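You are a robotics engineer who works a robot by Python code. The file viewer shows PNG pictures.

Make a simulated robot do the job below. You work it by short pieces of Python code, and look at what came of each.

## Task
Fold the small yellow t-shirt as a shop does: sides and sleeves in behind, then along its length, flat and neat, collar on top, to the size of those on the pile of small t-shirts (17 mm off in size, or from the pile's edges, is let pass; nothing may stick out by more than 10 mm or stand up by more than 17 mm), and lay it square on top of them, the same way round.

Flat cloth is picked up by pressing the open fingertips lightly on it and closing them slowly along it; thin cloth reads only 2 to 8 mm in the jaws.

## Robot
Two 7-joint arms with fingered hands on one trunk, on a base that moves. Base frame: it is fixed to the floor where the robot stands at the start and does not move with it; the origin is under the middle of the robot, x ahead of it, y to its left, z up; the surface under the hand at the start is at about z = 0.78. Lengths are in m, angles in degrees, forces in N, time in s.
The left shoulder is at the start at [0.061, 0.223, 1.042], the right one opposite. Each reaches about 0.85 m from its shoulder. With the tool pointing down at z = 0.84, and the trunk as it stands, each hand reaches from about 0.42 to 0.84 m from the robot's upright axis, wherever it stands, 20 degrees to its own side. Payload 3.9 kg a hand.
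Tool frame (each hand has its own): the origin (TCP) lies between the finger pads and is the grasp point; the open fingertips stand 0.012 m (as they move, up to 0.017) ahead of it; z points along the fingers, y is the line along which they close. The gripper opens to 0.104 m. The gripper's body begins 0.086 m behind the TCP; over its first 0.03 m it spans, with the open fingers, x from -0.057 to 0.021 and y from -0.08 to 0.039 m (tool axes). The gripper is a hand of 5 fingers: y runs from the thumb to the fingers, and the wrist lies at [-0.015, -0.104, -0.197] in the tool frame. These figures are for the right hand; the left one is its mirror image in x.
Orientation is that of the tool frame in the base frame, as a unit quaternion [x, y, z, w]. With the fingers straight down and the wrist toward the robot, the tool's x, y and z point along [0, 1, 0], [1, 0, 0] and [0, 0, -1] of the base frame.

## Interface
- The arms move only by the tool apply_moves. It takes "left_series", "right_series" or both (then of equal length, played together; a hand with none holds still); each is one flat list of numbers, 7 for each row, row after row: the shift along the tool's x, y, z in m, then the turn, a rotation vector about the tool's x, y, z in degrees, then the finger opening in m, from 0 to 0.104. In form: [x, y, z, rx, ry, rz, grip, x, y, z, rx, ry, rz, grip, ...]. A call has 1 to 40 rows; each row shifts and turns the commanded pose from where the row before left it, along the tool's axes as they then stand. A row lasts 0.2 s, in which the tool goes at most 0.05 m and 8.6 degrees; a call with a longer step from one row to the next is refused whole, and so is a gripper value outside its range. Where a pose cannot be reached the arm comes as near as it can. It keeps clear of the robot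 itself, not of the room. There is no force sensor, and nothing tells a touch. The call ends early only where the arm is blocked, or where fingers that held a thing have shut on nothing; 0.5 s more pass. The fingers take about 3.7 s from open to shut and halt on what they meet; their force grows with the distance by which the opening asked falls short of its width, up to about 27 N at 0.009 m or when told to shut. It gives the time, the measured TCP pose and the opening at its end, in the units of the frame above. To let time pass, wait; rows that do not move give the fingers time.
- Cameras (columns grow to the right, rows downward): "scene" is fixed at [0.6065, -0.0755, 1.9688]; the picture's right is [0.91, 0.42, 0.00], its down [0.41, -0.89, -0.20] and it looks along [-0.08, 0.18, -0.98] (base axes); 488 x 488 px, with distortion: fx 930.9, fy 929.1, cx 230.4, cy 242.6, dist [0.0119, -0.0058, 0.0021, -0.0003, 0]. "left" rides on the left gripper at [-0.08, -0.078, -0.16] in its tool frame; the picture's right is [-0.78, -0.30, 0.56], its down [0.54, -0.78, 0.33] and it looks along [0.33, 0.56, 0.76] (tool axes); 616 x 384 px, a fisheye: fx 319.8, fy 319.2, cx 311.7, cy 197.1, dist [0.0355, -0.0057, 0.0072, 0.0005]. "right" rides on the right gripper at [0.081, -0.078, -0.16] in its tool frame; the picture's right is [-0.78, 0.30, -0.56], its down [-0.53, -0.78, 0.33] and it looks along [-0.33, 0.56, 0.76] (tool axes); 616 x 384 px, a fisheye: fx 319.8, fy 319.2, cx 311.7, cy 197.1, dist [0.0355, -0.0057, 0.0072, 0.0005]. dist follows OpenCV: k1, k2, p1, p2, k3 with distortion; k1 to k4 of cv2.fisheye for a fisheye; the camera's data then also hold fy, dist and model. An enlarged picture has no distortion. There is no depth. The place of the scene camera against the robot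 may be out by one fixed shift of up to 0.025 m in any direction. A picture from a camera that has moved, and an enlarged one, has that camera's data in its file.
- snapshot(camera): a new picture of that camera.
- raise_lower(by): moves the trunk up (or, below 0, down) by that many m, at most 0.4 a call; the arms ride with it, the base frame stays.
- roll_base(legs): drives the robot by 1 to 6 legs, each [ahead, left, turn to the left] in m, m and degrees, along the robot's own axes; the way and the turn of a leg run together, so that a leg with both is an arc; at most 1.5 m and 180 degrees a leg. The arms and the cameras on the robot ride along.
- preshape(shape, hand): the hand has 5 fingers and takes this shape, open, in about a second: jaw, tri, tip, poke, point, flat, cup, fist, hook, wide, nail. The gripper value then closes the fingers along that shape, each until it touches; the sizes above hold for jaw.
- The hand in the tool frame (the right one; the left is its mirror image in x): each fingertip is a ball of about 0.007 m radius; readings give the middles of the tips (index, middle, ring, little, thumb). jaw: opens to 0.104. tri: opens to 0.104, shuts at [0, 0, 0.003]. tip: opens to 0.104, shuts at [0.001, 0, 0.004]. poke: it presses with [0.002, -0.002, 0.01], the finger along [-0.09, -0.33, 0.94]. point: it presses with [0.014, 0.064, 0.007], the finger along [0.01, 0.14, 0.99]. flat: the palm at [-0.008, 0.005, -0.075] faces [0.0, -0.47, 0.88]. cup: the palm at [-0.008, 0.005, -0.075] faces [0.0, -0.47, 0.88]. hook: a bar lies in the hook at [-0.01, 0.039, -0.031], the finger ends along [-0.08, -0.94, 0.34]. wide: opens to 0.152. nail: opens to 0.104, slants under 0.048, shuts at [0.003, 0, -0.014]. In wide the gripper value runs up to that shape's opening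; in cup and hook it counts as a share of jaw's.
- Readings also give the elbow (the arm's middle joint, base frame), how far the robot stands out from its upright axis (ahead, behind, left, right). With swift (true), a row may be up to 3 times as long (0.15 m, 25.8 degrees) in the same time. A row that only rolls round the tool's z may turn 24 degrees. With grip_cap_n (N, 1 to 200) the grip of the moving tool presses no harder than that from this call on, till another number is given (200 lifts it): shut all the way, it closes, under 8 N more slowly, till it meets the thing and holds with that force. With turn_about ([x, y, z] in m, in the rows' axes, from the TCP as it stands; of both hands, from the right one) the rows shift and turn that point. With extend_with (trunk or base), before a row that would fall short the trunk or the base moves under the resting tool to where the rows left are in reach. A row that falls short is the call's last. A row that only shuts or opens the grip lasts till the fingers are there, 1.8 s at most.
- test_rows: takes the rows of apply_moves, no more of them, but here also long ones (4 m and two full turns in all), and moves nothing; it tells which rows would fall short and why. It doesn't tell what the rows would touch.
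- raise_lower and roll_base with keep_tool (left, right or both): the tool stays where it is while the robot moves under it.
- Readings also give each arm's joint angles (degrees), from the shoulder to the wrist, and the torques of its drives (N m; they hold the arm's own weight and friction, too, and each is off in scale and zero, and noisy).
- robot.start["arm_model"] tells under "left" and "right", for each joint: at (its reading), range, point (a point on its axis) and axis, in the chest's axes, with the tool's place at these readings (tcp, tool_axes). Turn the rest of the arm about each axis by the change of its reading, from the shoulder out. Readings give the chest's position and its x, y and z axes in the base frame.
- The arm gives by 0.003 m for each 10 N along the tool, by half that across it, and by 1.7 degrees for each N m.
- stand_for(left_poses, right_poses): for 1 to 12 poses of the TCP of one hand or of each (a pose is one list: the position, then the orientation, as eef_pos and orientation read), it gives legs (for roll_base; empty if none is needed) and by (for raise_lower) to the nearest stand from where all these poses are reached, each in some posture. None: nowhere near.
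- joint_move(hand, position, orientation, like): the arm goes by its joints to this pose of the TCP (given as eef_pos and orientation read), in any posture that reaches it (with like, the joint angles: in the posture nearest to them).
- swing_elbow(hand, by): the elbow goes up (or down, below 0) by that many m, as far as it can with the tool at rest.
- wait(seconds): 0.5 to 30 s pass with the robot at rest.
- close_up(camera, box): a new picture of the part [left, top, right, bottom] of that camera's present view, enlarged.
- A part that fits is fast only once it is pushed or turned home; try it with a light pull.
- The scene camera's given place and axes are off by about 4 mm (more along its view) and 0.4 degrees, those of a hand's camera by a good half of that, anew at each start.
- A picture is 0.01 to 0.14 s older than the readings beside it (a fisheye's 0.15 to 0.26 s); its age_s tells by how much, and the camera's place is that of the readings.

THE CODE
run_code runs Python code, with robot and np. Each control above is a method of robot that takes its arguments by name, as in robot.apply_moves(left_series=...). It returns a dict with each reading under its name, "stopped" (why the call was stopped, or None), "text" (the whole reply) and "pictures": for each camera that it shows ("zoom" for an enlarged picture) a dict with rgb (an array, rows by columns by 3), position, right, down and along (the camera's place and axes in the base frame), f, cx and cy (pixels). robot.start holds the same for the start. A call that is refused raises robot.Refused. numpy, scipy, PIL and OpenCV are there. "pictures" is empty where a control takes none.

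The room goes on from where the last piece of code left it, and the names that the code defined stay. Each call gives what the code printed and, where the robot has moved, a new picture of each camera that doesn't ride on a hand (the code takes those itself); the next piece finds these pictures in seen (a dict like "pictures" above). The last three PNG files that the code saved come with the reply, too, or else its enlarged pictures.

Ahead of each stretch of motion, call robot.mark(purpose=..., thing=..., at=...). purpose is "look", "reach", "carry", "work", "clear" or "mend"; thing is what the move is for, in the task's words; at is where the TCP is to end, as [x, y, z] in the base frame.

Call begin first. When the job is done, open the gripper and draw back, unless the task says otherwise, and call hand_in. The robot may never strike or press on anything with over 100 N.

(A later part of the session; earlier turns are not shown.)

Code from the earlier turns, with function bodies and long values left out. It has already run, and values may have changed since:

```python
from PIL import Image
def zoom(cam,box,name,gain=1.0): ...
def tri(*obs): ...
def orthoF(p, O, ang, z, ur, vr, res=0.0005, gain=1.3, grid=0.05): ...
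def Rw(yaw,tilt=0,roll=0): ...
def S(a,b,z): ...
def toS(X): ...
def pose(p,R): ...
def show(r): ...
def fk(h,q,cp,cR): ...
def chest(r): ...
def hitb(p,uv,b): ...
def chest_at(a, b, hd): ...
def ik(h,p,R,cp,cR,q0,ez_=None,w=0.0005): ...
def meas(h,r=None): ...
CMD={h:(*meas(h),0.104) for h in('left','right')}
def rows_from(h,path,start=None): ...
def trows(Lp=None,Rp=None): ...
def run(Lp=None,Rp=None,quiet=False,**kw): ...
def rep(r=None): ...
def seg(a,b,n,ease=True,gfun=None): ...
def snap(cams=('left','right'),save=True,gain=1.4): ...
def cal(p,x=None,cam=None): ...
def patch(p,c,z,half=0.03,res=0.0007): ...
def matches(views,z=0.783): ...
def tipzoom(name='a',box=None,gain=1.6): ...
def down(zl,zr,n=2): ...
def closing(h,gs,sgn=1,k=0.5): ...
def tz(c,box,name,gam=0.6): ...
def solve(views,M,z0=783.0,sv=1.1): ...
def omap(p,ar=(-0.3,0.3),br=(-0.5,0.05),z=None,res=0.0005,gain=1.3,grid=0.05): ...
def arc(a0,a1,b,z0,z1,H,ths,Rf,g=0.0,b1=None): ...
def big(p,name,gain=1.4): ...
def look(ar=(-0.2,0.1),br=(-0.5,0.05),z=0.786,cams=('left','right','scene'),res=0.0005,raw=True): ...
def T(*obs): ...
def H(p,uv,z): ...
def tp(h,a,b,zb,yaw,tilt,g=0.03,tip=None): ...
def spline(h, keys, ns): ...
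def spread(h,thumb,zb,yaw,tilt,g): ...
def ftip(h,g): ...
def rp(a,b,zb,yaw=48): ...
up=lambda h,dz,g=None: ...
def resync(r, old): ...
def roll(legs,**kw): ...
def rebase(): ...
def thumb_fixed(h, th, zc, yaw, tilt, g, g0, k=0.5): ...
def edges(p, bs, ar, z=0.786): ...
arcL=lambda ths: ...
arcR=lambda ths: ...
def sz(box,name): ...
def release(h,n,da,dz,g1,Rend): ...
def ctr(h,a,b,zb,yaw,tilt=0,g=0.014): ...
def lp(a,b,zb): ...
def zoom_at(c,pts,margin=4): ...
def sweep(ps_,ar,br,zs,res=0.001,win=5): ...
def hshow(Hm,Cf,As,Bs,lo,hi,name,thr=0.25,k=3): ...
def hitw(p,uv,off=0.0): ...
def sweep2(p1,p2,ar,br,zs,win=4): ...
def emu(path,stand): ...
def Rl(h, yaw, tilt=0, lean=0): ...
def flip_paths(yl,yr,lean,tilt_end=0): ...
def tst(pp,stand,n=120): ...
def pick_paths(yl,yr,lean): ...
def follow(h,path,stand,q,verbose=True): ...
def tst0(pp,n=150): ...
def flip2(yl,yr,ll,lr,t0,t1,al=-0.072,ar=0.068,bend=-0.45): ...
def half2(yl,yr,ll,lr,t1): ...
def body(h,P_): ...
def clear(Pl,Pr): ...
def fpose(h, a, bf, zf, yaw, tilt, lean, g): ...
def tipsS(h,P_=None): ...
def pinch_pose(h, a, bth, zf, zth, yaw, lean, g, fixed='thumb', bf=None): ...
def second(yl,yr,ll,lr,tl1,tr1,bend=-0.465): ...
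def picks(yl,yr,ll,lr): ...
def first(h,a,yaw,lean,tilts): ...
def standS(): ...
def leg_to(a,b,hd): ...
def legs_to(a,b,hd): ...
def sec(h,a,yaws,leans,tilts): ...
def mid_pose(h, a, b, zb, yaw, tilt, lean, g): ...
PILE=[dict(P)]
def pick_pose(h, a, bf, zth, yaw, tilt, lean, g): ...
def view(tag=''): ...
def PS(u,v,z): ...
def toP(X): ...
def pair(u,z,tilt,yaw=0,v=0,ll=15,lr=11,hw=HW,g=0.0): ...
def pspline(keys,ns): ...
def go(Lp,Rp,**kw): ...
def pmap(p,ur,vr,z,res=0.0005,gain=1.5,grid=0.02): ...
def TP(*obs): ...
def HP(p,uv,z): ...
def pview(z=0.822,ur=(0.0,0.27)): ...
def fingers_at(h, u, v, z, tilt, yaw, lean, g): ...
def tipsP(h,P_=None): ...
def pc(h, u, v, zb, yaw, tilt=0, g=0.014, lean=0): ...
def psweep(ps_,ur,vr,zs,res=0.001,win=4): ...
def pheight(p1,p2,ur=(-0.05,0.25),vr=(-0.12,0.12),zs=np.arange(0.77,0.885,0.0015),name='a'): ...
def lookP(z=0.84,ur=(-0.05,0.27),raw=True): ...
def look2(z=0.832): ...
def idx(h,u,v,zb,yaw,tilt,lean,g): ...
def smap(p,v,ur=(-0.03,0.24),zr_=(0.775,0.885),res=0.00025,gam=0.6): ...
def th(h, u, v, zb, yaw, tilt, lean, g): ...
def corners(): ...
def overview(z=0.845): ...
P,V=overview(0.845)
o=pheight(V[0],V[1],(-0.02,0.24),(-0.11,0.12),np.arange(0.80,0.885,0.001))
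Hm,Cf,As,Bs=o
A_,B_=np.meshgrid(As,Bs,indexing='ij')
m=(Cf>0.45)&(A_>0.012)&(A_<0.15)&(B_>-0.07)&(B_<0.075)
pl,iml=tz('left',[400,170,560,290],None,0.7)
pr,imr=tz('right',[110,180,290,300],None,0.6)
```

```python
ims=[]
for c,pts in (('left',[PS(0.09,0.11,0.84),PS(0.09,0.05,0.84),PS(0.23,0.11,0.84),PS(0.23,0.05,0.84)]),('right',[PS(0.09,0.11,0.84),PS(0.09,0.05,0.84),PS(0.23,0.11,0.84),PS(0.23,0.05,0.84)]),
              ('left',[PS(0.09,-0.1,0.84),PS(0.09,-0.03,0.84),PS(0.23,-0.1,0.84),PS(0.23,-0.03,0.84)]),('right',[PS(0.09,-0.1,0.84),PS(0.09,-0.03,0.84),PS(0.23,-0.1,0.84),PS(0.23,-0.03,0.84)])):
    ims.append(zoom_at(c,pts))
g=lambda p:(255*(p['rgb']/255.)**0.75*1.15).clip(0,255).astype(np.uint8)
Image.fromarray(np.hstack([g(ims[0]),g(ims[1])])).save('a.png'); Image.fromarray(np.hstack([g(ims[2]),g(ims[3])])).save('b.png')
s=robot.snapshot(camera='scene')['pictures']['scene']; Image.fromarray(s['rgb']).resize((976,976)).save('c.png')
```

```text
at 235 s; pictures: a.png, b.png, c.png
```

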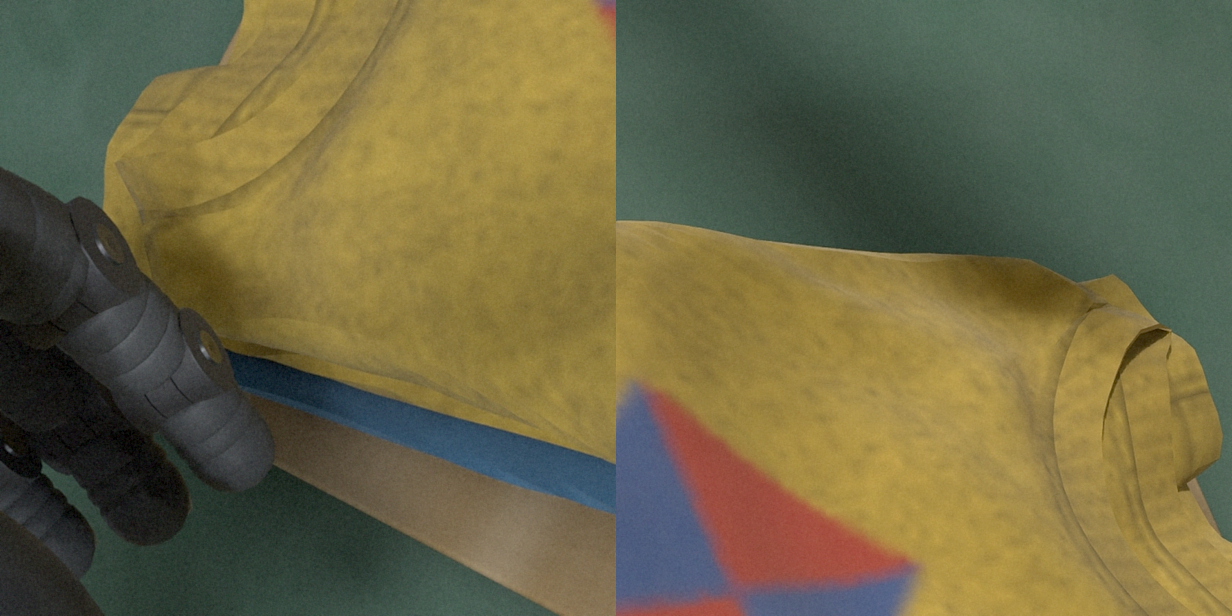

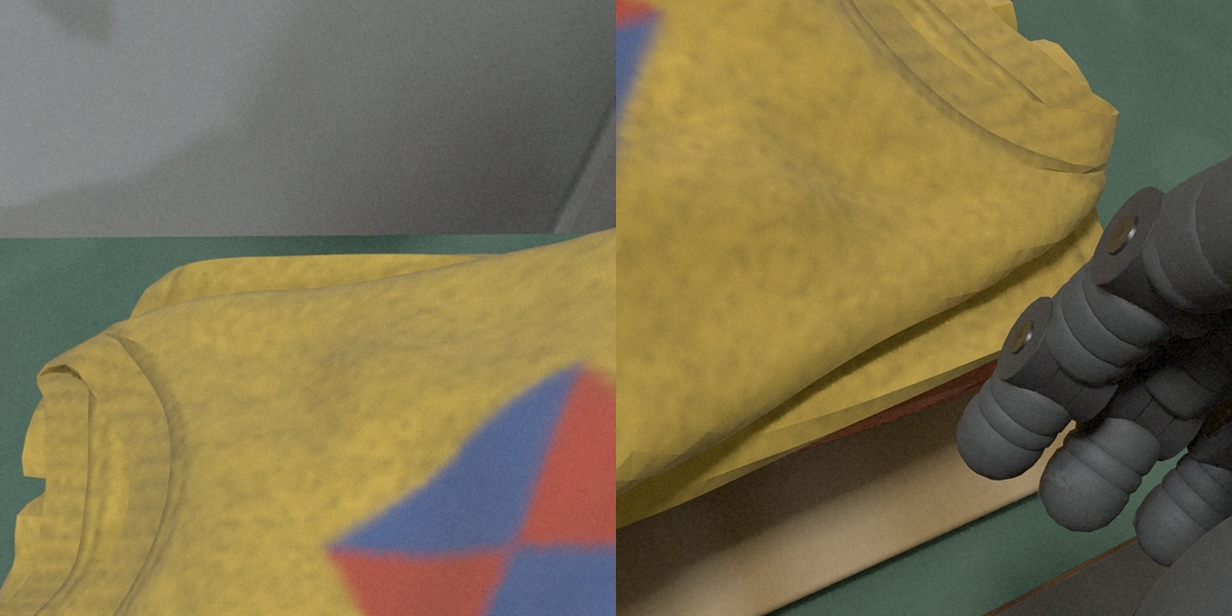

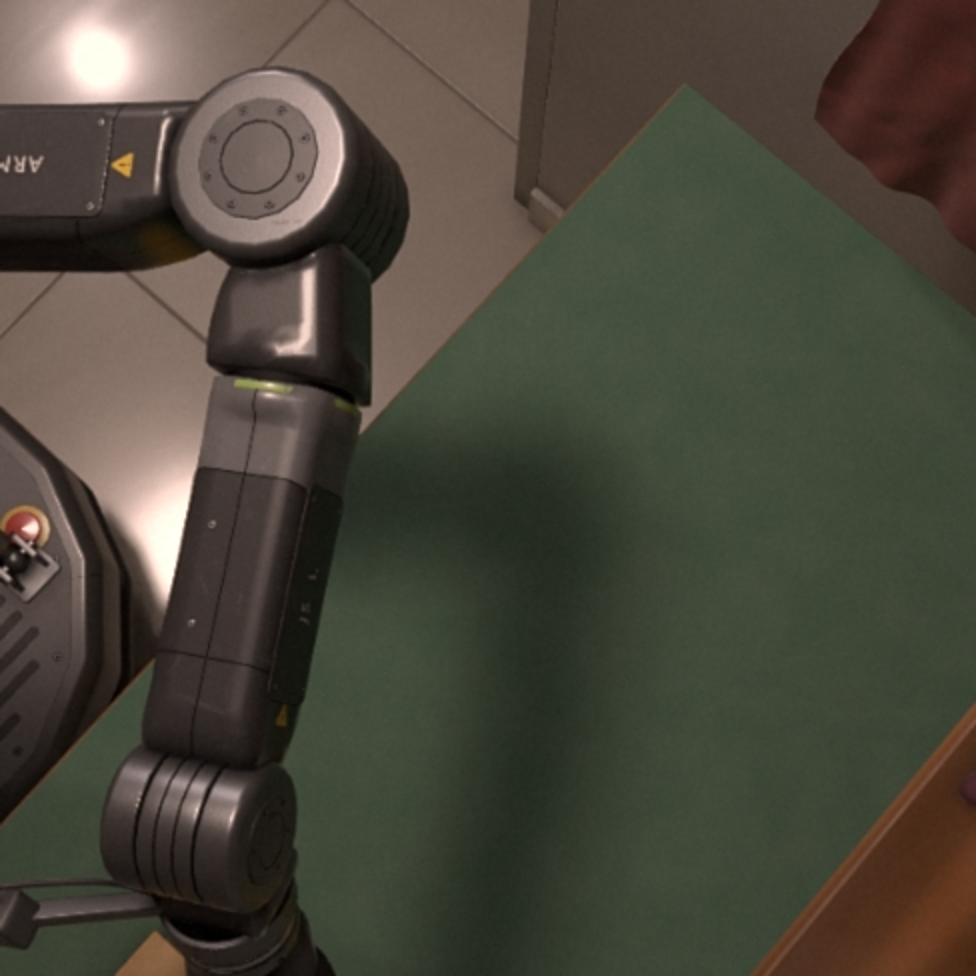

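```python
ks=[k for k in globals() if not k.startswith('_')]
print(ks[-70:])
for k in ks:
    v=globals()[k]
    if isinstance(v,list) and len(v)>1 and isinstance(v[0],tuple) and len(v[0])==3 and isinstance(v[0][0],np.ndarray) and v[0][0].shape==(3,) and getattr(v[0][1],'shape',None)==(3,3):
        if k in ('Lp','Rp','L','R','Pl','Pr'):
            print(k,len(v)); 
            for p in v: print('   ',toP(p[0]).round(4),round(p[2],4))
Image.fromarray(np.hstack([pmap(PILE[i]['left'],(-0.04,0.26),(-0.12,0.13),0.845,res=0.0006) for i in (20,21,22)])).save('a.png')
Image.fromarray(np.hstack([pmap(PILE[i]['right'],(-0.04,0.26),(-0.12,0.13),0.845,res=0.0006) for i in (20,21,22)])).save('b.png')
```

```text
['u', 'v', 'z1_', 'z2_', 'old', 'pspline', 'go', 'N', 'u0', 'v0', 'y0', 'pmap', 'TP', 'HP', 'keys', 'pview', 'lookP', 'fingers_at', 'f0', 'du', 'dz', 'tipsP', 'kr', 'ex', 'obs', 'psweep', 'pheight', 'ez_', 'k1', 'k2', 'look2', 'Bq', 'idx', 'Lw', 'lean', 'ks', 'FA', 'zr2', 'WA', 'P0', 'path', 'smap', 'SV1', 'th', 'bL', 'bR', 'y', 'c_', 'd_', 'BA', 'CA', 'V2', 'DA', 'dL', 'dR', 'eL', 'eR', 'corners', 'l0', 'r0', 'a1', 'a2', 'oL', 'oR', 'overview', 'A_', 'B_', 'm', 'iml', 'imr']
Lp 11
    [0.2   0.071 0.857] 0.043
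    [0.2   0.071 0.868] 0.043
    [0.2   0.071 0.876] 0.043
    [0.198 0.072 0.883] 0.03
    [0.191 0.075 0.889] 0.03
    [0.181 0.081 0.896] 0.03
    [0.167 0.088 0.901] 0.03
    [0.15  0.098 0.906] 0.03
    [0.13  0.108 0.91 ] 0.03
    [0.108 0.12  0.913] 0.03
    [0.084 0.133 0.915] 0.03
Rp 11
    [ 0.201 -0.054  0.857] 0.0475
    [ 0.201 -0.054  0.868] 0.0475
    [ 0.201 -0.054  0.876] 0.0475
    [ 0.199 -0.056  0.883] 0.03
    [ 0.192 -0.059  0.889] 0.03
    [ 0.182 -0.065  0.895] 0.03
    [ 0.168 -0.072  0.901] 0.03
    [ 0.151 -0.082  0.906] 0.03
    [ 0.131 -0.093  0.91 ] 0.03
    [ 0.108 -0.105  0.913] 0.03
    [ 0.084 -0.118  0.915] 0.03
at 235 s; pictures: a.png, b.png
```

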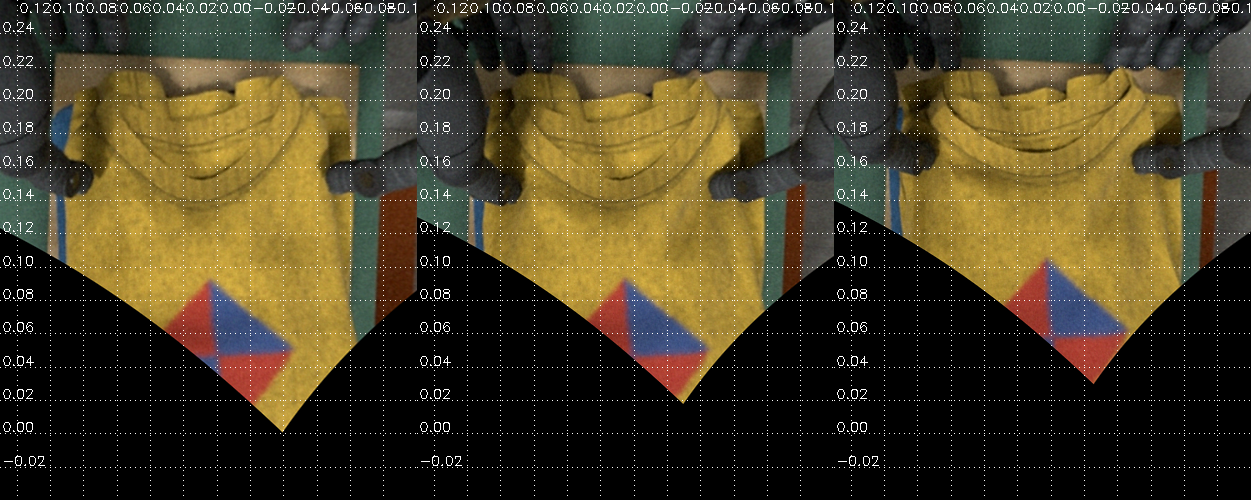

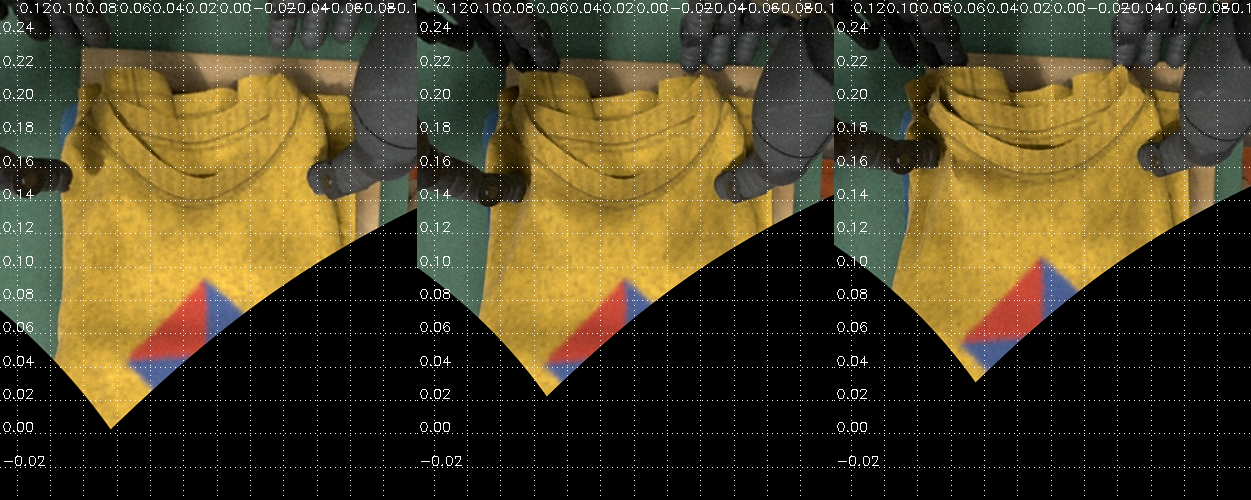

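```python
def show(k):
    v=globals().get(k)
    try:
        if isinstance(v,tuple) and len(v)==3 and getattr(v[1],'shape',None)==(3,3):
            h='left' if toP(v[0])[1]>0 else 'right'
            print(k,h,'tcp',toP(v[0]).round(4),'g',v[2],'\n',tipsP(h,v).tolist(), 'z axis',(toP(v[0]+v[1][:,2])-toP(v[0])).round(2),'y axis',(toP(v[0]+v[1][:,1])-toP(v[0])).round(2))
        else: print(k,type(v),str(v)[:200])
    except Exception as e: print(k,e)
for k in ('bL','bR','dL','dR','eL','eR','l0','r0','a1','a2','oL','oR'): show(k)
for i in (21,22):
    for h in ('left','right'):
        p=PILE[i][h]; print(i,h,toP(np.array(p['position'])).round(4),[k for k in p if k!='rgb'])
```

```text
bL left tcp [0.186 0.064 0.843] g 0.06 
 [[0.2197, 0.0482, 0.8304], [0.2243, 0.064, 0.8292], [0.2299, 0.0793, 0.8315], [0.2375, 0.0947, 0.8427], [0.15, 0.074, 0.8377]] z axis [-0.1  -0.04 -0.99] y axis [ 0.96 -0.27 -0.09]
bR right tcp [ 0.188 -0.044  0.843] g 0.06 
 [[0.2217, -0.0281, 0.8306], [0.2262, -0.044, 0.8289], [0.2319, -0.0594, 0.8306], [0.2394, -0.075, 0.8411], [0.152, -0.054, 0.8377]] z axis [-0.11  0.08 -0.99] y axis [ 0.96  0.27 -0.09]
dL left tcp [0.173 0.115 0.843] g 0.05 
 [[0.195, 0.0933, 0.8265], [0.2042, 0.1071, 0.8265], [0.2143, 0.1196, 0.8297], [0.2269, 0.1305, 0.8415], [0.1454, 0.1322, 0.8411]] z axis [-0.17  0.11 -0.98] y axis [ 0.82 -0.53 -0.21]
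dR right tcp [ 0.178 -0.099  0.843] g 0.05 
 [[0.1999, -0.0772, 0.8265], [0.2091, -0.0911, 0.8265], [0.2193, -0.1036, 0.8297], [0.2319, -0.1145, 0.8415], [0.1504, -0.1161, 0.8411]] z axis [-0.17 -0.11 -0.98] y axis [ 0.82  0.53 -0.21]
eL left tcp [0.175 0.097 0.848] g 0.05 
 [[0.1969, 0.0753, 0.8312], [0.2061, 0.0891, 0.8312], [0.2163, 0.1016, 0.8344], [0.2288, 0.1125, 0.8462], [0.1473, 0.1141, 0.8458]] z axis [-0.17  0.11 -0.98] y axis [ 0.82 -0.53 -0.21]
eR right tcp [ 0.181 -0.072  0.848] g 0.05 
 [[0.203, -0.0513, 0.8312], [0.2122, -0.0651, 0.8312], [0.2223, -0.0776, 0.8344], [0.2348, -0.0885, 0.8462], [0.1534, -0.0902, 0.8458]] z axis [-0.17 -0.11 -0.98] y axis [ 0.82  0.53 -0.21]
l0 left tcp [0.173 0.114 0.848] g 0.05 
 [[0.195, 0.0923, 0.8312], [0.2042, 0.1061, 0.8312], [0.2143, 0.1186, 0.8344], [0.2269, 0.1295, 0.8462], [0.1454, 0.1312, 0.8458]] z axis [-0.17  0.11 -0.98] y axis [ 0.82 -0.53 -0.21]
r0 right tcp [ 0.177 -0.098  0.848] g 0.05 
 [[0.1989, -0.0762, 0.8312], [0.2082, -0.0901, 0.8312], [0.2183, -0.1026, 0.8344], [0.2309, -0.1135, 0.8462], [0.1494, -0.1151, 0.8458]] z axis [-0.17 -0.11 -0.98] y axis [ 0.82  0.53 -0.21]
a1 <class 'numpy.ndarray'> [[[ 36  42  38]
  [ 42  44  38]
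  [ 54  56  54]
  ...
  [144 123  67]
  [137 115  60]
  [135 118  59]]

 [[ 34  36  38]
  [ 38  42  40]
  [ 44  47  45]
  ...
  [139 118  60]
  [139 118  62]
  [134 115
a2 <class 'numpy.ndarray'> [[[158 133  71]
  [163 140  75]
  [165 138  77]
  ...
  [ 87 116 101]
  [ 85 115  97]
  [ 82 110  92]]

 [[163 139  77]
  [162 140  77]
  [164 142  78]
  ...
  [ 89 113  98]
  [ 85 112  95]
  [ 82 108
oL left tcp [0.084 0.133 0.915] g 0.03 
 [[0.0975, 0.1156, 0.905], [0.1079, 0.1286, 0.905], [0.1185, 0.1405, 0.9085], [0.1299, 0.152, 0.921], [0.0659, 0.1473, 0.9062]] z axis [ 0.  0. -1.] y axis [ 0.79 -0.62  0.  ]
oR right tcp [ 0.084 -0.118  0.915] g 0.03 
 [[0.0975, -0.1005, 0.905], [0.1079, -0.1135, 0.905], [0.1185, -0.1256, 0.9085], [0.1299, -0.1369, 0.921], [0.066, -0.1323, 0.9062]] z axis [ 0.  0. -1.] y axis [0.79 0.62 0.  ]
21 left [0.115 0.044 1.026] ['position', 'right', 'down', 'along', 'f', 'cx', 'cy', 'fy', 'dist', 'model', 'age_s', 'tool', 'hand']
21 right [ 0.116 -0.024  1.026] ['position', 'right', 'down', 'along', 'f', 'cx', 'cy', 'fy', 'dist', 'model', 'age_s', 'tool', 'hand']
22 left [0.127 0.048 1.026] ['position', 'right', 'down', 'along', 'f', 'cx', 'cy', 'fy', 'dist', 'model', 'age_s', 'tool', 'hand']
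22 right [ 0.125 -0.031  1.026] ['position', 'right', 'down', 'along', 'f', 'cx', 'cy', 'fy', 'dist', 'model', 'age_s', 'tool', 'hand']
at 235 s; pictures: none, as the robot has not moved
```

```python
for i in (21,22):
    for h,g_ in (('left',0.043),('right',0.0475)):
        t=PILE[i][h]['tool']; print(i,h,type(t),len(t))
        P_=(np.array(t[0]),np.array(t[1]),g_)
        print(toP(P_[0]).round(4),tipsP(h,P_).tolist(),'z',(toP(P_[0]+P_[1][:,2])-toP(P_[0])).round(3),'y',(toP(P_[0]+P_[1][:,1])-toP(P_[0])).round(3))
rep()
```

```text
21 left <class 'tuple'> 2
[0.188 0.067 0.847] [[0.2143, 0.0557, 0.8371], [0.2171, 0.0715, 0.8328], [0.2208, 0.0874, 0.832], [0.2265, 0.1055, 0.8398], [0.1589, 0.0713, 0.8401]] z [-0.099 -0.245 -0.964] y [ 0.983 -0.173 -0.057]
21 right <class 'tuple'> 2
[ 0.19  -0.047  0.847] [[0.2185, -0.0349, 0.8374], [0.2214, -0.0508, 0.8331], [0.2253, -0.0667, 0.8322], [0.2312, -0.0846, 0.84], [0.1587, -0.0519, 0.8407]] z [-0.103  0.246 -0.964] y [ 0.982  0.182 -0.059]
22 left <class 'tuple'> 2
[0.2   0.071 0.846] [[0.2261, 0.0595, 0.8364], [0.2288, 0.0753, 0.8321], [0.2325, 0.0912, 0.8313], [0.2383, 0.1092, 0.839], [0.1706, 0.075, 0.8395]] z [-0.102 -0.246 -0.964] y [ 0.983 -0.173 -0.06 ]
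22 right <class 'tuple'> 2
[ 0.198 -0.054  0.847] [[0.2267, -0.042, 0.8369], [0.2296, -0.0577, 0.8326], [0.2335, -0.0737, 0.8318], [0.2394, -0.0916, 0.8395], [0.167, -0.059, 0.8404]] z [-0.106  0.245 -0.964] y [ 0.981  0.184 -0.061]
t 235.1 stopped None base [-0.0122, -0.125, -17.7] chest [0.0111, -0.1333, 1.0459]
left S [-0.027 -0.498  0.916] err mm [-0.5  1.3  1.1] rot [ 0.2  0.1 -0.2] gap 0.0305 elbow [-0.292 -0.188  1.128]
   tips(tool mm) [[-6.2, 22.1, 3.9], [10.1, 23.0, 4.0], [27.7, 22.1, 0.4], [43.1, 23.8, -12.5], [0.5, -23.3, 3.1]]
   q [121.1, 39.4, -104.1, 100.4, 87.5, -53.5, 30.5] tq [22.91, -1.4, 9.48, -2.22, -0.13, 0.72, 0.1]
right S [-0.006 -0.751  0.916] err mm [-2.2 -0.6  1. ] rot [-0.1  0.1 -0.1] gap 0.0305 elbow [-0.287 -1.05   1.123]
   tips(tool mm) [[6.7, 22.4, 4.1], [-11.6, 22.4, 4.2], [-27.5, 23.0, -0.6], [-42.7, 24.6, -12.3], [0.1, -22.9, 3.3]]
   q [122.1, 46.0, -107.0, 95.7, 100.2, -50.6, 7.5] tq [13.4, -4.1, 8.52, -0.99, 0.06, 0.69, 0.03]
at 235 s; pictures: none, as the robot has not moved
```

```python
for yaw,tilt,lean in ((20,10,8),(15,8,10),(25,12,5)):
    T0=th('right',0.163,-0.044,0.839,yaw,tilt,lean,0.06)
    Tup=th('right',0.158,-0.049,0.872,yaw,tilt,lean,0.06)
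    Rp=spline('right',[Tup,T0],[6,5])
    rr=robot.test_rows(right_series=rows_from('right',Rp))
    print(yaw,tilt,lean,rr['text'][:200],min(clear(CMD['left'],p)[2] for p in Rp),min(clear(CMD['left'],p)[0] for p in Rp)); print(tipsP('right',T0).tolist())
```

```text
20 10 8 every row is in reach
right fingertips at the last pose, as now bent (base frame): [[0.644, -0.384, 0.855], [0.647, -0.401, 0.853], [0.649, -0.417, 0.855], [0.651, -0.434, 0.865], [0.601, -0.395, 0.84 0.173 0.094
[[0.2299, -0.0136, 0.8517], [0.2362, -0.0288, 0.8495], [0.2424, -0.044, 0.8509], [0.2487, -0.0604, 0.8612], [0.163, -0.0441, 0.8392]]
15 8 10 every row is in reach
right fingertips at the last pose, as now bent (base frame): [[0.645, -0.389, 0.854], [0.646, -0.406, 0.851], [0.647, -0.422, 0.852], [0.648, -0.44, 0.861], [0.601, -0.396, 0.848 0.176 0.091
[[0.2327, -0.0195, 0.8493], [0.2375, -0.0351, 0.8465], [0.2426, -0.0507, 0.8473], [0.2479, -0.0677, 0.857], [0.163, -0.0441, 0.8392]]
25 12 5 every row is in reach
right fingertips at the last pose, as now bent (base frame): [[0.643, -0.379, 0.857], [0.646, -0.396, 0.856], [0.65, -0.412, 0.859], [0.653, -0.428, 0.869], [0.6, -0.394, 0.849]] 0.17 0.097
[[0.2267, -0.0081, 0.854], [0.2341, -0.0228, 0.8526], [0.2414, -0.0373, 0.8549], [0.2483, -0.0529, 0.8661], [0.163, -0.0441, 0.8392]]
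at 235 s; pictures: scene
```

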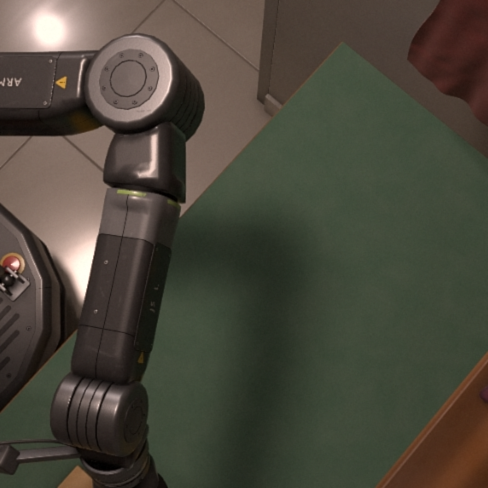

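```python
yaw,tilt,lean=20,10,8
T0=th('right',0.164,-0.044,0.839,yaw,tilt,lean,0.06); Tup=th('right',0.159,-0.048,0.872,yaw,tilt,lean,0.06); T1=th('right',0.165,-0.055,0.839,yaw,tilt,lean,0.06)
robot.mark(purpose='work',thing='yellow t-shirt (square the right shoulder)',at=T1[0].tolist())
Rp=spline('right',[Tup,T0],[6,5])+[T0]+seg(T0,T1,5)
r=run(None,Rp); print(tipsP('right'))
P=snap(('left','right'),save=False); PILE.append(dict(P)); big(P['left'],'left',1.5); big(P['right'],'right',1.5)
pts=[PS(-0.02,0.1,0.84),PS(-0.02,-0.09,0.84),PS(0.23,0.1,0.84),PS(0.23,-0.09,0.84)]
Vl=zoom_at('left',pts)
Image.fromarray(np.hstack([pmap(q_,(-0.04,0.26),(-0.12,0.13),0.845,res=0.0004) for q_ in (V[0],Vl)])).save('b.png')
```

```text
t 238.9 stopped None base [-0.0121, -0.125, -17.7] chest [0.0112, -0.1325, 1.0466]
left S [-0.027 -0.498  0.916] err mm [-0.6  1.8  1.1] rot [ 0.2  0.1 -0.2] gap 0.0305 elbow [-0.292 -0.188  1.129]
   tips(tool mm) [[-6.2, 22.1, 3.9], [10.1, 23.0, 4.0], [27.7, 22.1, 0.4], [43.1, 23.8, -12.5], [0.5, -23.3, 3.1]]
   q [121.0, 39.4, -104.2, 100.4, 87.5, -53.5, 30.5] tq [22.96, -1.66, 9.0, -2.51, -0.27, 0.84, 0.08]
right S [ 0.101 -0.663  0.856] err mm [-3.4  1.5  1.8] rot [ 0.3  0.  -0.3] gap 0.0588 elbow [-0.223 -0.962  1.091]
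   tips(tool mm) [[5.2, 37.1, 3.5], [-10.1, 36.7, 3.9], [-26.7, 38.2, 0.4], [-42.7, 39.5, -11.8], [1.5, -37.9, 3.6]]
   q [111.7, 28.0, -110.8, 76.1, 86.2, -32.1, 34.1] tq [14.91, -0.78, 6.63, -1.35, -0.25, 0.37, -0.17]
[[ 0.229 -0.023  0.853]
 [ 0.234 -0.037  0.85 ]
 [ 0.241 -0.052  0.852]
 [ 0.247 -0.069  0.861]
 [ 0.161 -0.052  0.839]]
at 241 s; pictures: scene, left.png, right.png, b.png
```

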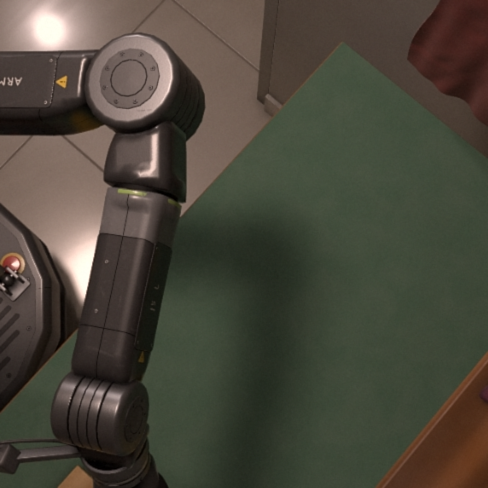

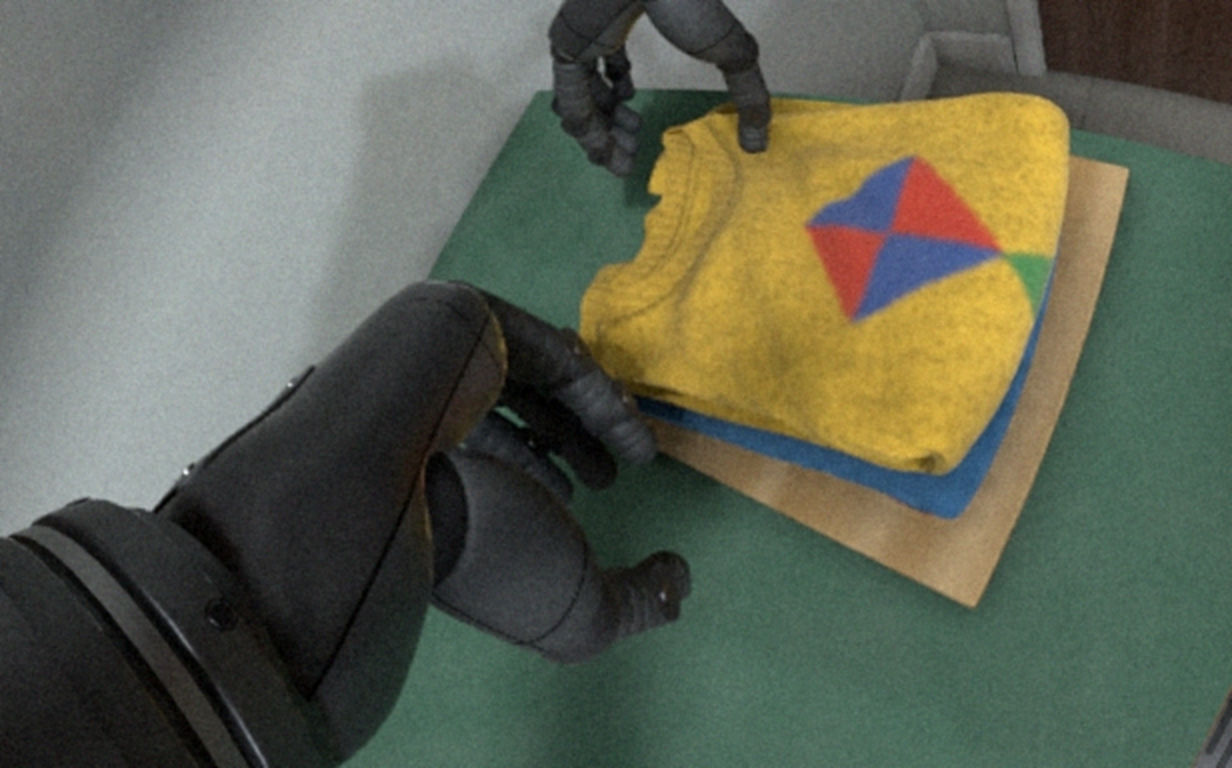

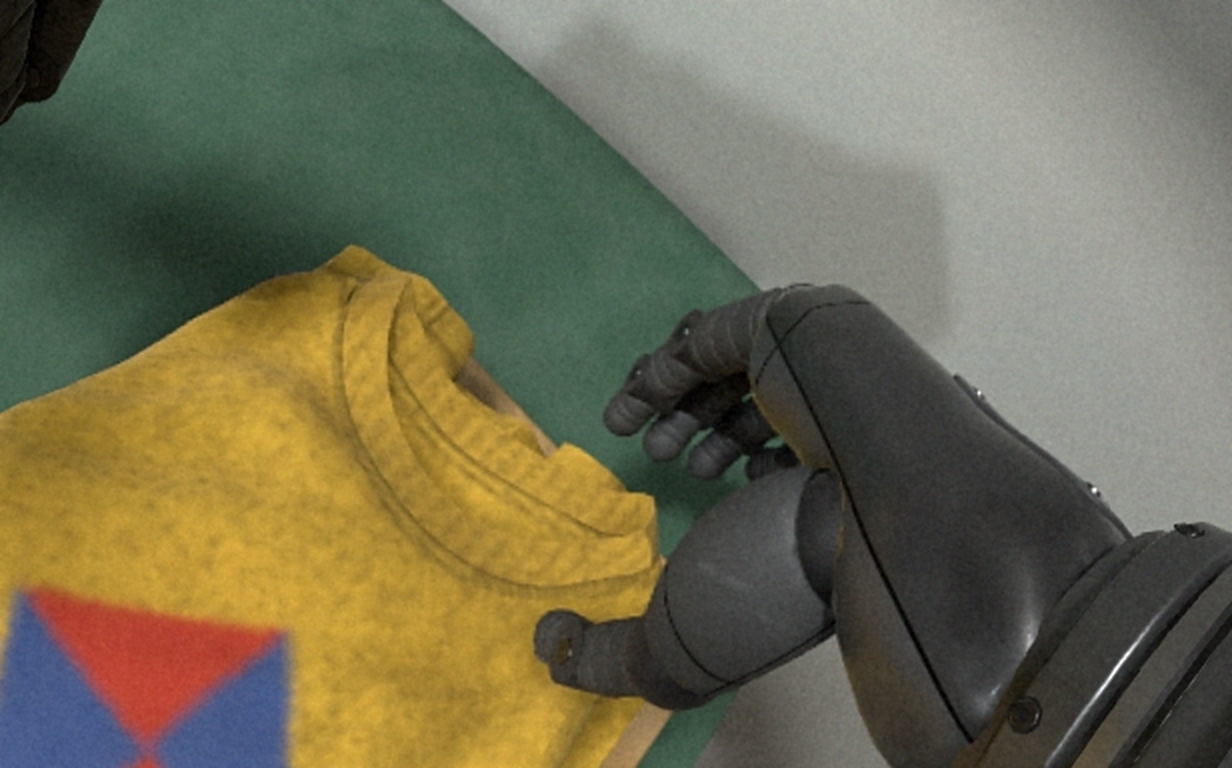

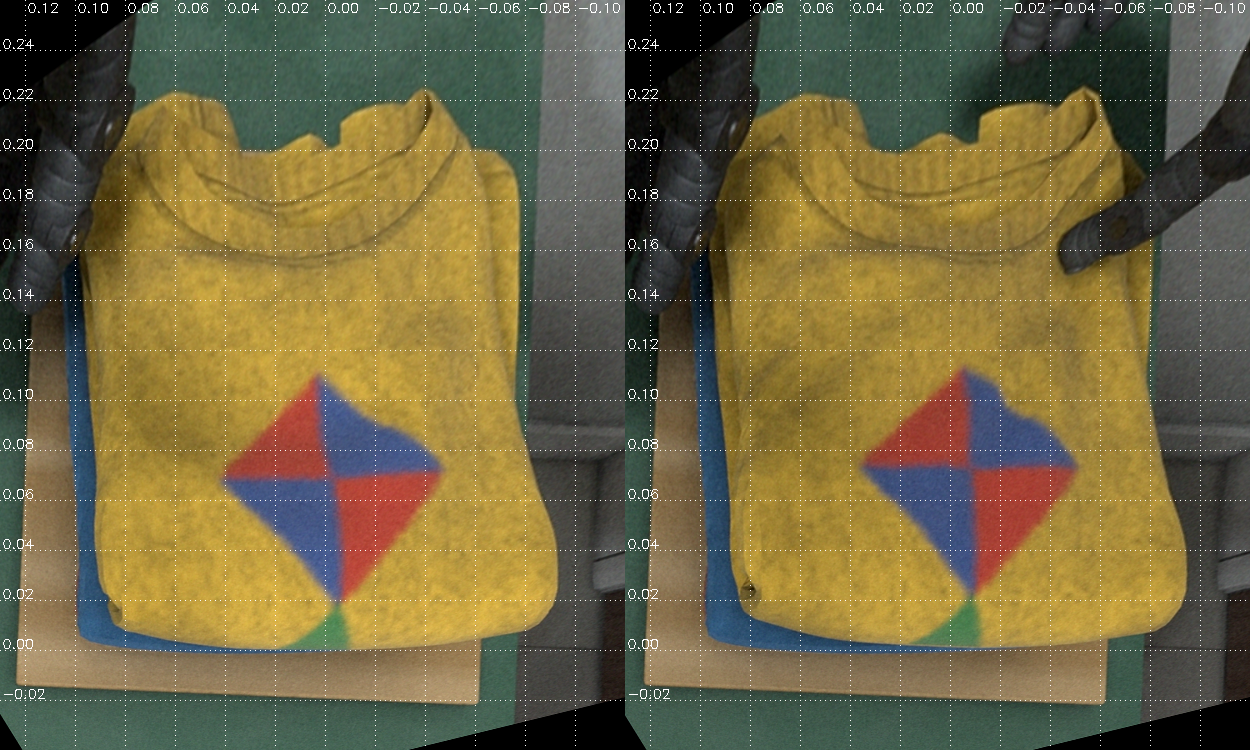

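```python
Tl=th('right',0.165,-0.055,0.868,yaw,tilt,lean,0.06)
FR=pc('right',0.038,-0.04,0.882,45,0,0.034); FL=pc('left',0.038,0.05,0.882,45,0,0.034)
MR=pc('right',0.13,-0.05,0.89,31,5,0.034)
Rp=seg(CMD['right'],Tl,3)
sv=CMD['right']; CMD['right']=Tl; Rp+=spline('right',[MR,FR],[4,5]); CMD['right']=sv
Lp=[CMD['left']]*3+seg(CMD['left'],FL,9)
print(tipsP('left',FL),tipsP('right',FR),[clear(a_,b_) for a_,b_ in zip(Lp,Rp)][-3:])
print(min(tipsP('right',p)[:,2].min() for p in Rp[3:]))
robot.mark(purpose='reach',thing='yellow t-shirt (fold edge)',at=FR[0].tolist())
r=go(Lp,Rp)
if r: 
    P,V2=overview(0.85)
```

```text
[[0.049 0.028 0.882]
 [0.061 0.039 0.882]
 [0.073 0.05  0.885]
 [0.086 0.06  0.898]
 [0.019 0.066 0.883]] [[ 0.05  -0.018  0.882]
 [ 0.061 -0.029  0.882]
 [ 0.073 -0.04   0.885]
 [ 0.086 -0.05   0.898]
 [ 0.019 -0.056  0.883]] [(np.float64(0.038), (6, 6), np.float64(0.096)), (np.float64(0.023), (6, 6), np.float64(0.088)), (np.float64(0.011), (6, 6), np.float64(0.084))]
0.8772
camera gap 0.084 in reach
t 244.4 stopped None base [-0.0122, -0.125, -17.7] chest [0.0105, -0.1332, 1.0473]
left S [-0.066 -0.588  0.892] err mm [-0.1  0.4  0.3] rot [ 0.1  0.1 -0.2] gap 0.0336 elbow [-0.261 -0.235  1.13 ]
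   tips(tool mm) [[-6.5, 23.4, 3.5], [10.7, 24.2, 4.1], [28.8, 23.7, 0.2], [43.4, 26.4, -12.2], [0.6, -24.4, 2.6]]
   q [119.0, 29.7, -104.2, 104.6, 81.5, -51.0, 40.0] tq [21.37, 0.86, 8.65, -3.14, -0.36, 0.76, -0.07]
right S [-0.061 -0.676  0.893] err mm [-2.7 -1.4  1.1] rot [ 0.2  0.1 -0.3] gap 0.033 elbow [-0.269 -1.025  1.132]
   tips(tool mm) [[6.5, 23.7, 3.3], [-11.5, 24.2, 3.9], [-27.8, 25.0, -0.2], [-43.4, 27.3, -11.8], [-0.5, -24.8, 2.6]]
   q [122.3, 40.4, -109.1, 105.7, 94.4, -45.8, 17.6] tq [13.23, -3.09, 8.37, -0.7, -0.12, 0.68, 0.05]
at 244 s; pictures: scene, left.png, right.png, b.png
```

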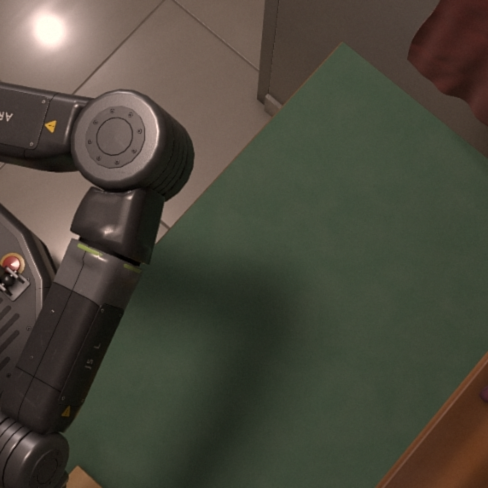

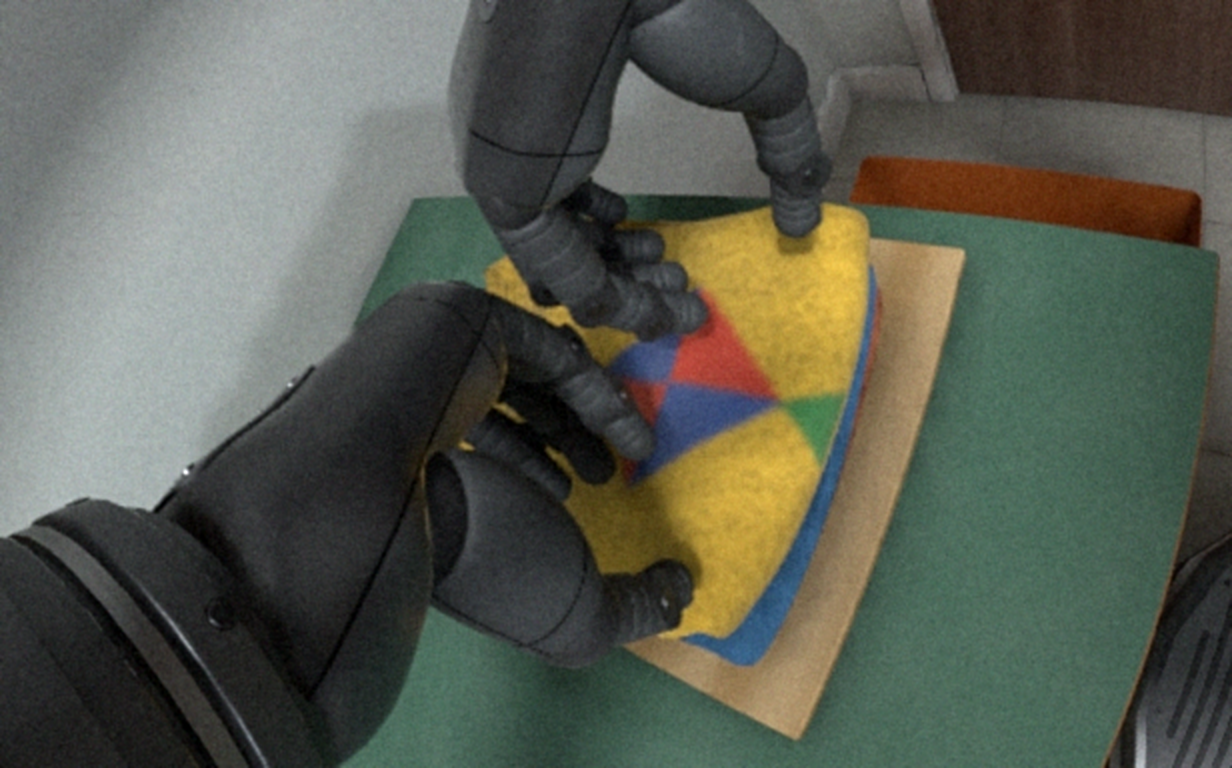

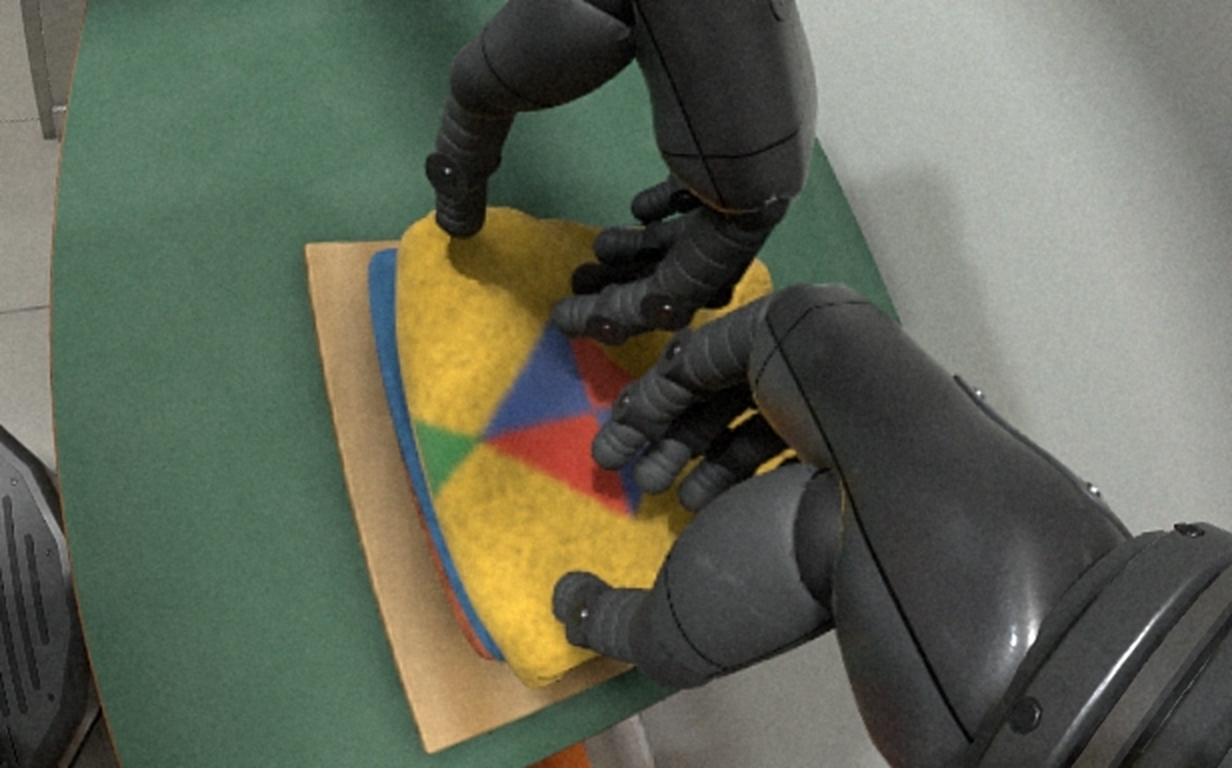

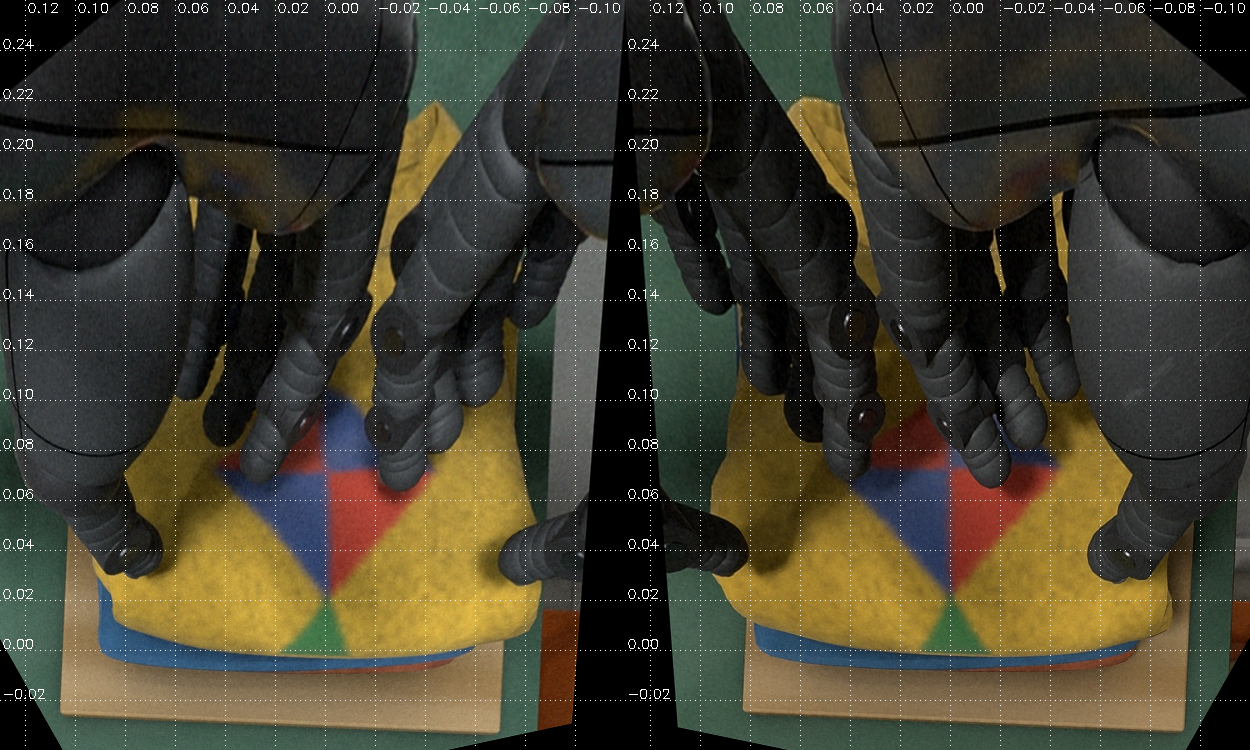

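```python
DL=pc('left',0.039,0.053,0.842,45,0,0.034); DR=pc('right',0.041,-0.049,0.8415,45,0,0.034)
EL=pc('left',0.039,0.057,0.8415,45,0,0.034); ER=pc('right',0.041,-0.045,0.841,45,0,0.034)
Lp=seg(CMD['left'],DL,6)+seg(DL,EL,3); Rp=seg(CMD['right'],DR,6)+seg(DR,ER,3)
robot.mark(purpose='work',thing='yellow t-shirt (press the fold flat)',at=ER[0].tolist())
r=go(Lp,Rp)
if r:
    print(tipsP('left'),tipsP('right')); P,V3=overview(0.845)
```

```text
camera gap 0.085 in reach
t 246.7 stopped None base [-0.0122, -0.125, -17.7] chest [0.0103, -0.1334, 1.046]
left S [-0.065 -0.582  0.854] err mm [ 0.2 -0.4  2.4] rot [-0.2 -0.1 -0. ] gap 0.0347 elbow [-0.257 -0.23   1.112]
   tips(tool mm) [[-6.3, 24.6, 4.2], [11.7, 25.5, 4.6], [28.8, 23.7, 0.2], [43.4, 26.4, -12.2], [0.0, -24.6, 3.8]]
   q [116.0, 30.5, -107.2, 105.8, 75.9, -47.3, 42.3] tq [19.65, 1.86, 5.69, -2.21, -0.17, -0.54, -0.06]
right S [-0.057 -0.681  0.854] err mm [-2.5 -1.2  3.2] rot [ 0.1  0.1 -0.3] gap 0.0344 elbow [-0.265 -1.026  1.117]
   tips(tool mm) [[6.5, 23.7, 3.3], [-11.5, 24.2, 3.9], [-27.8, 25.0, -0.2], [-43.4, 27.3, -11.8], [-0.5, -24.8, 2.6]]
   q [119.3, 40.5, -112.1, 105.8, 89.9, -41.4, 18.8] tq [12.01, -3.09, 7.13, -0.48, -0.12, 0.33, 0.03]
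[[0.051 0.033 0.843]
 [0.064 0.045 0.842]
 [0.075 0.059 0.847]
 [0.087 0.067 0.859]
 [0.02  0.073 0.843]] [[ 0.049 -0.023  0.844]
 [ 0.062 -0.035  0.843]
 [ 0.074 -0.046  0.847]
 [ 0.087 -0.056  0.859]
 [ 0.02  -0.063  0.844]]
at 248 s; pictures: scene, left.png, right.png, b.png
```

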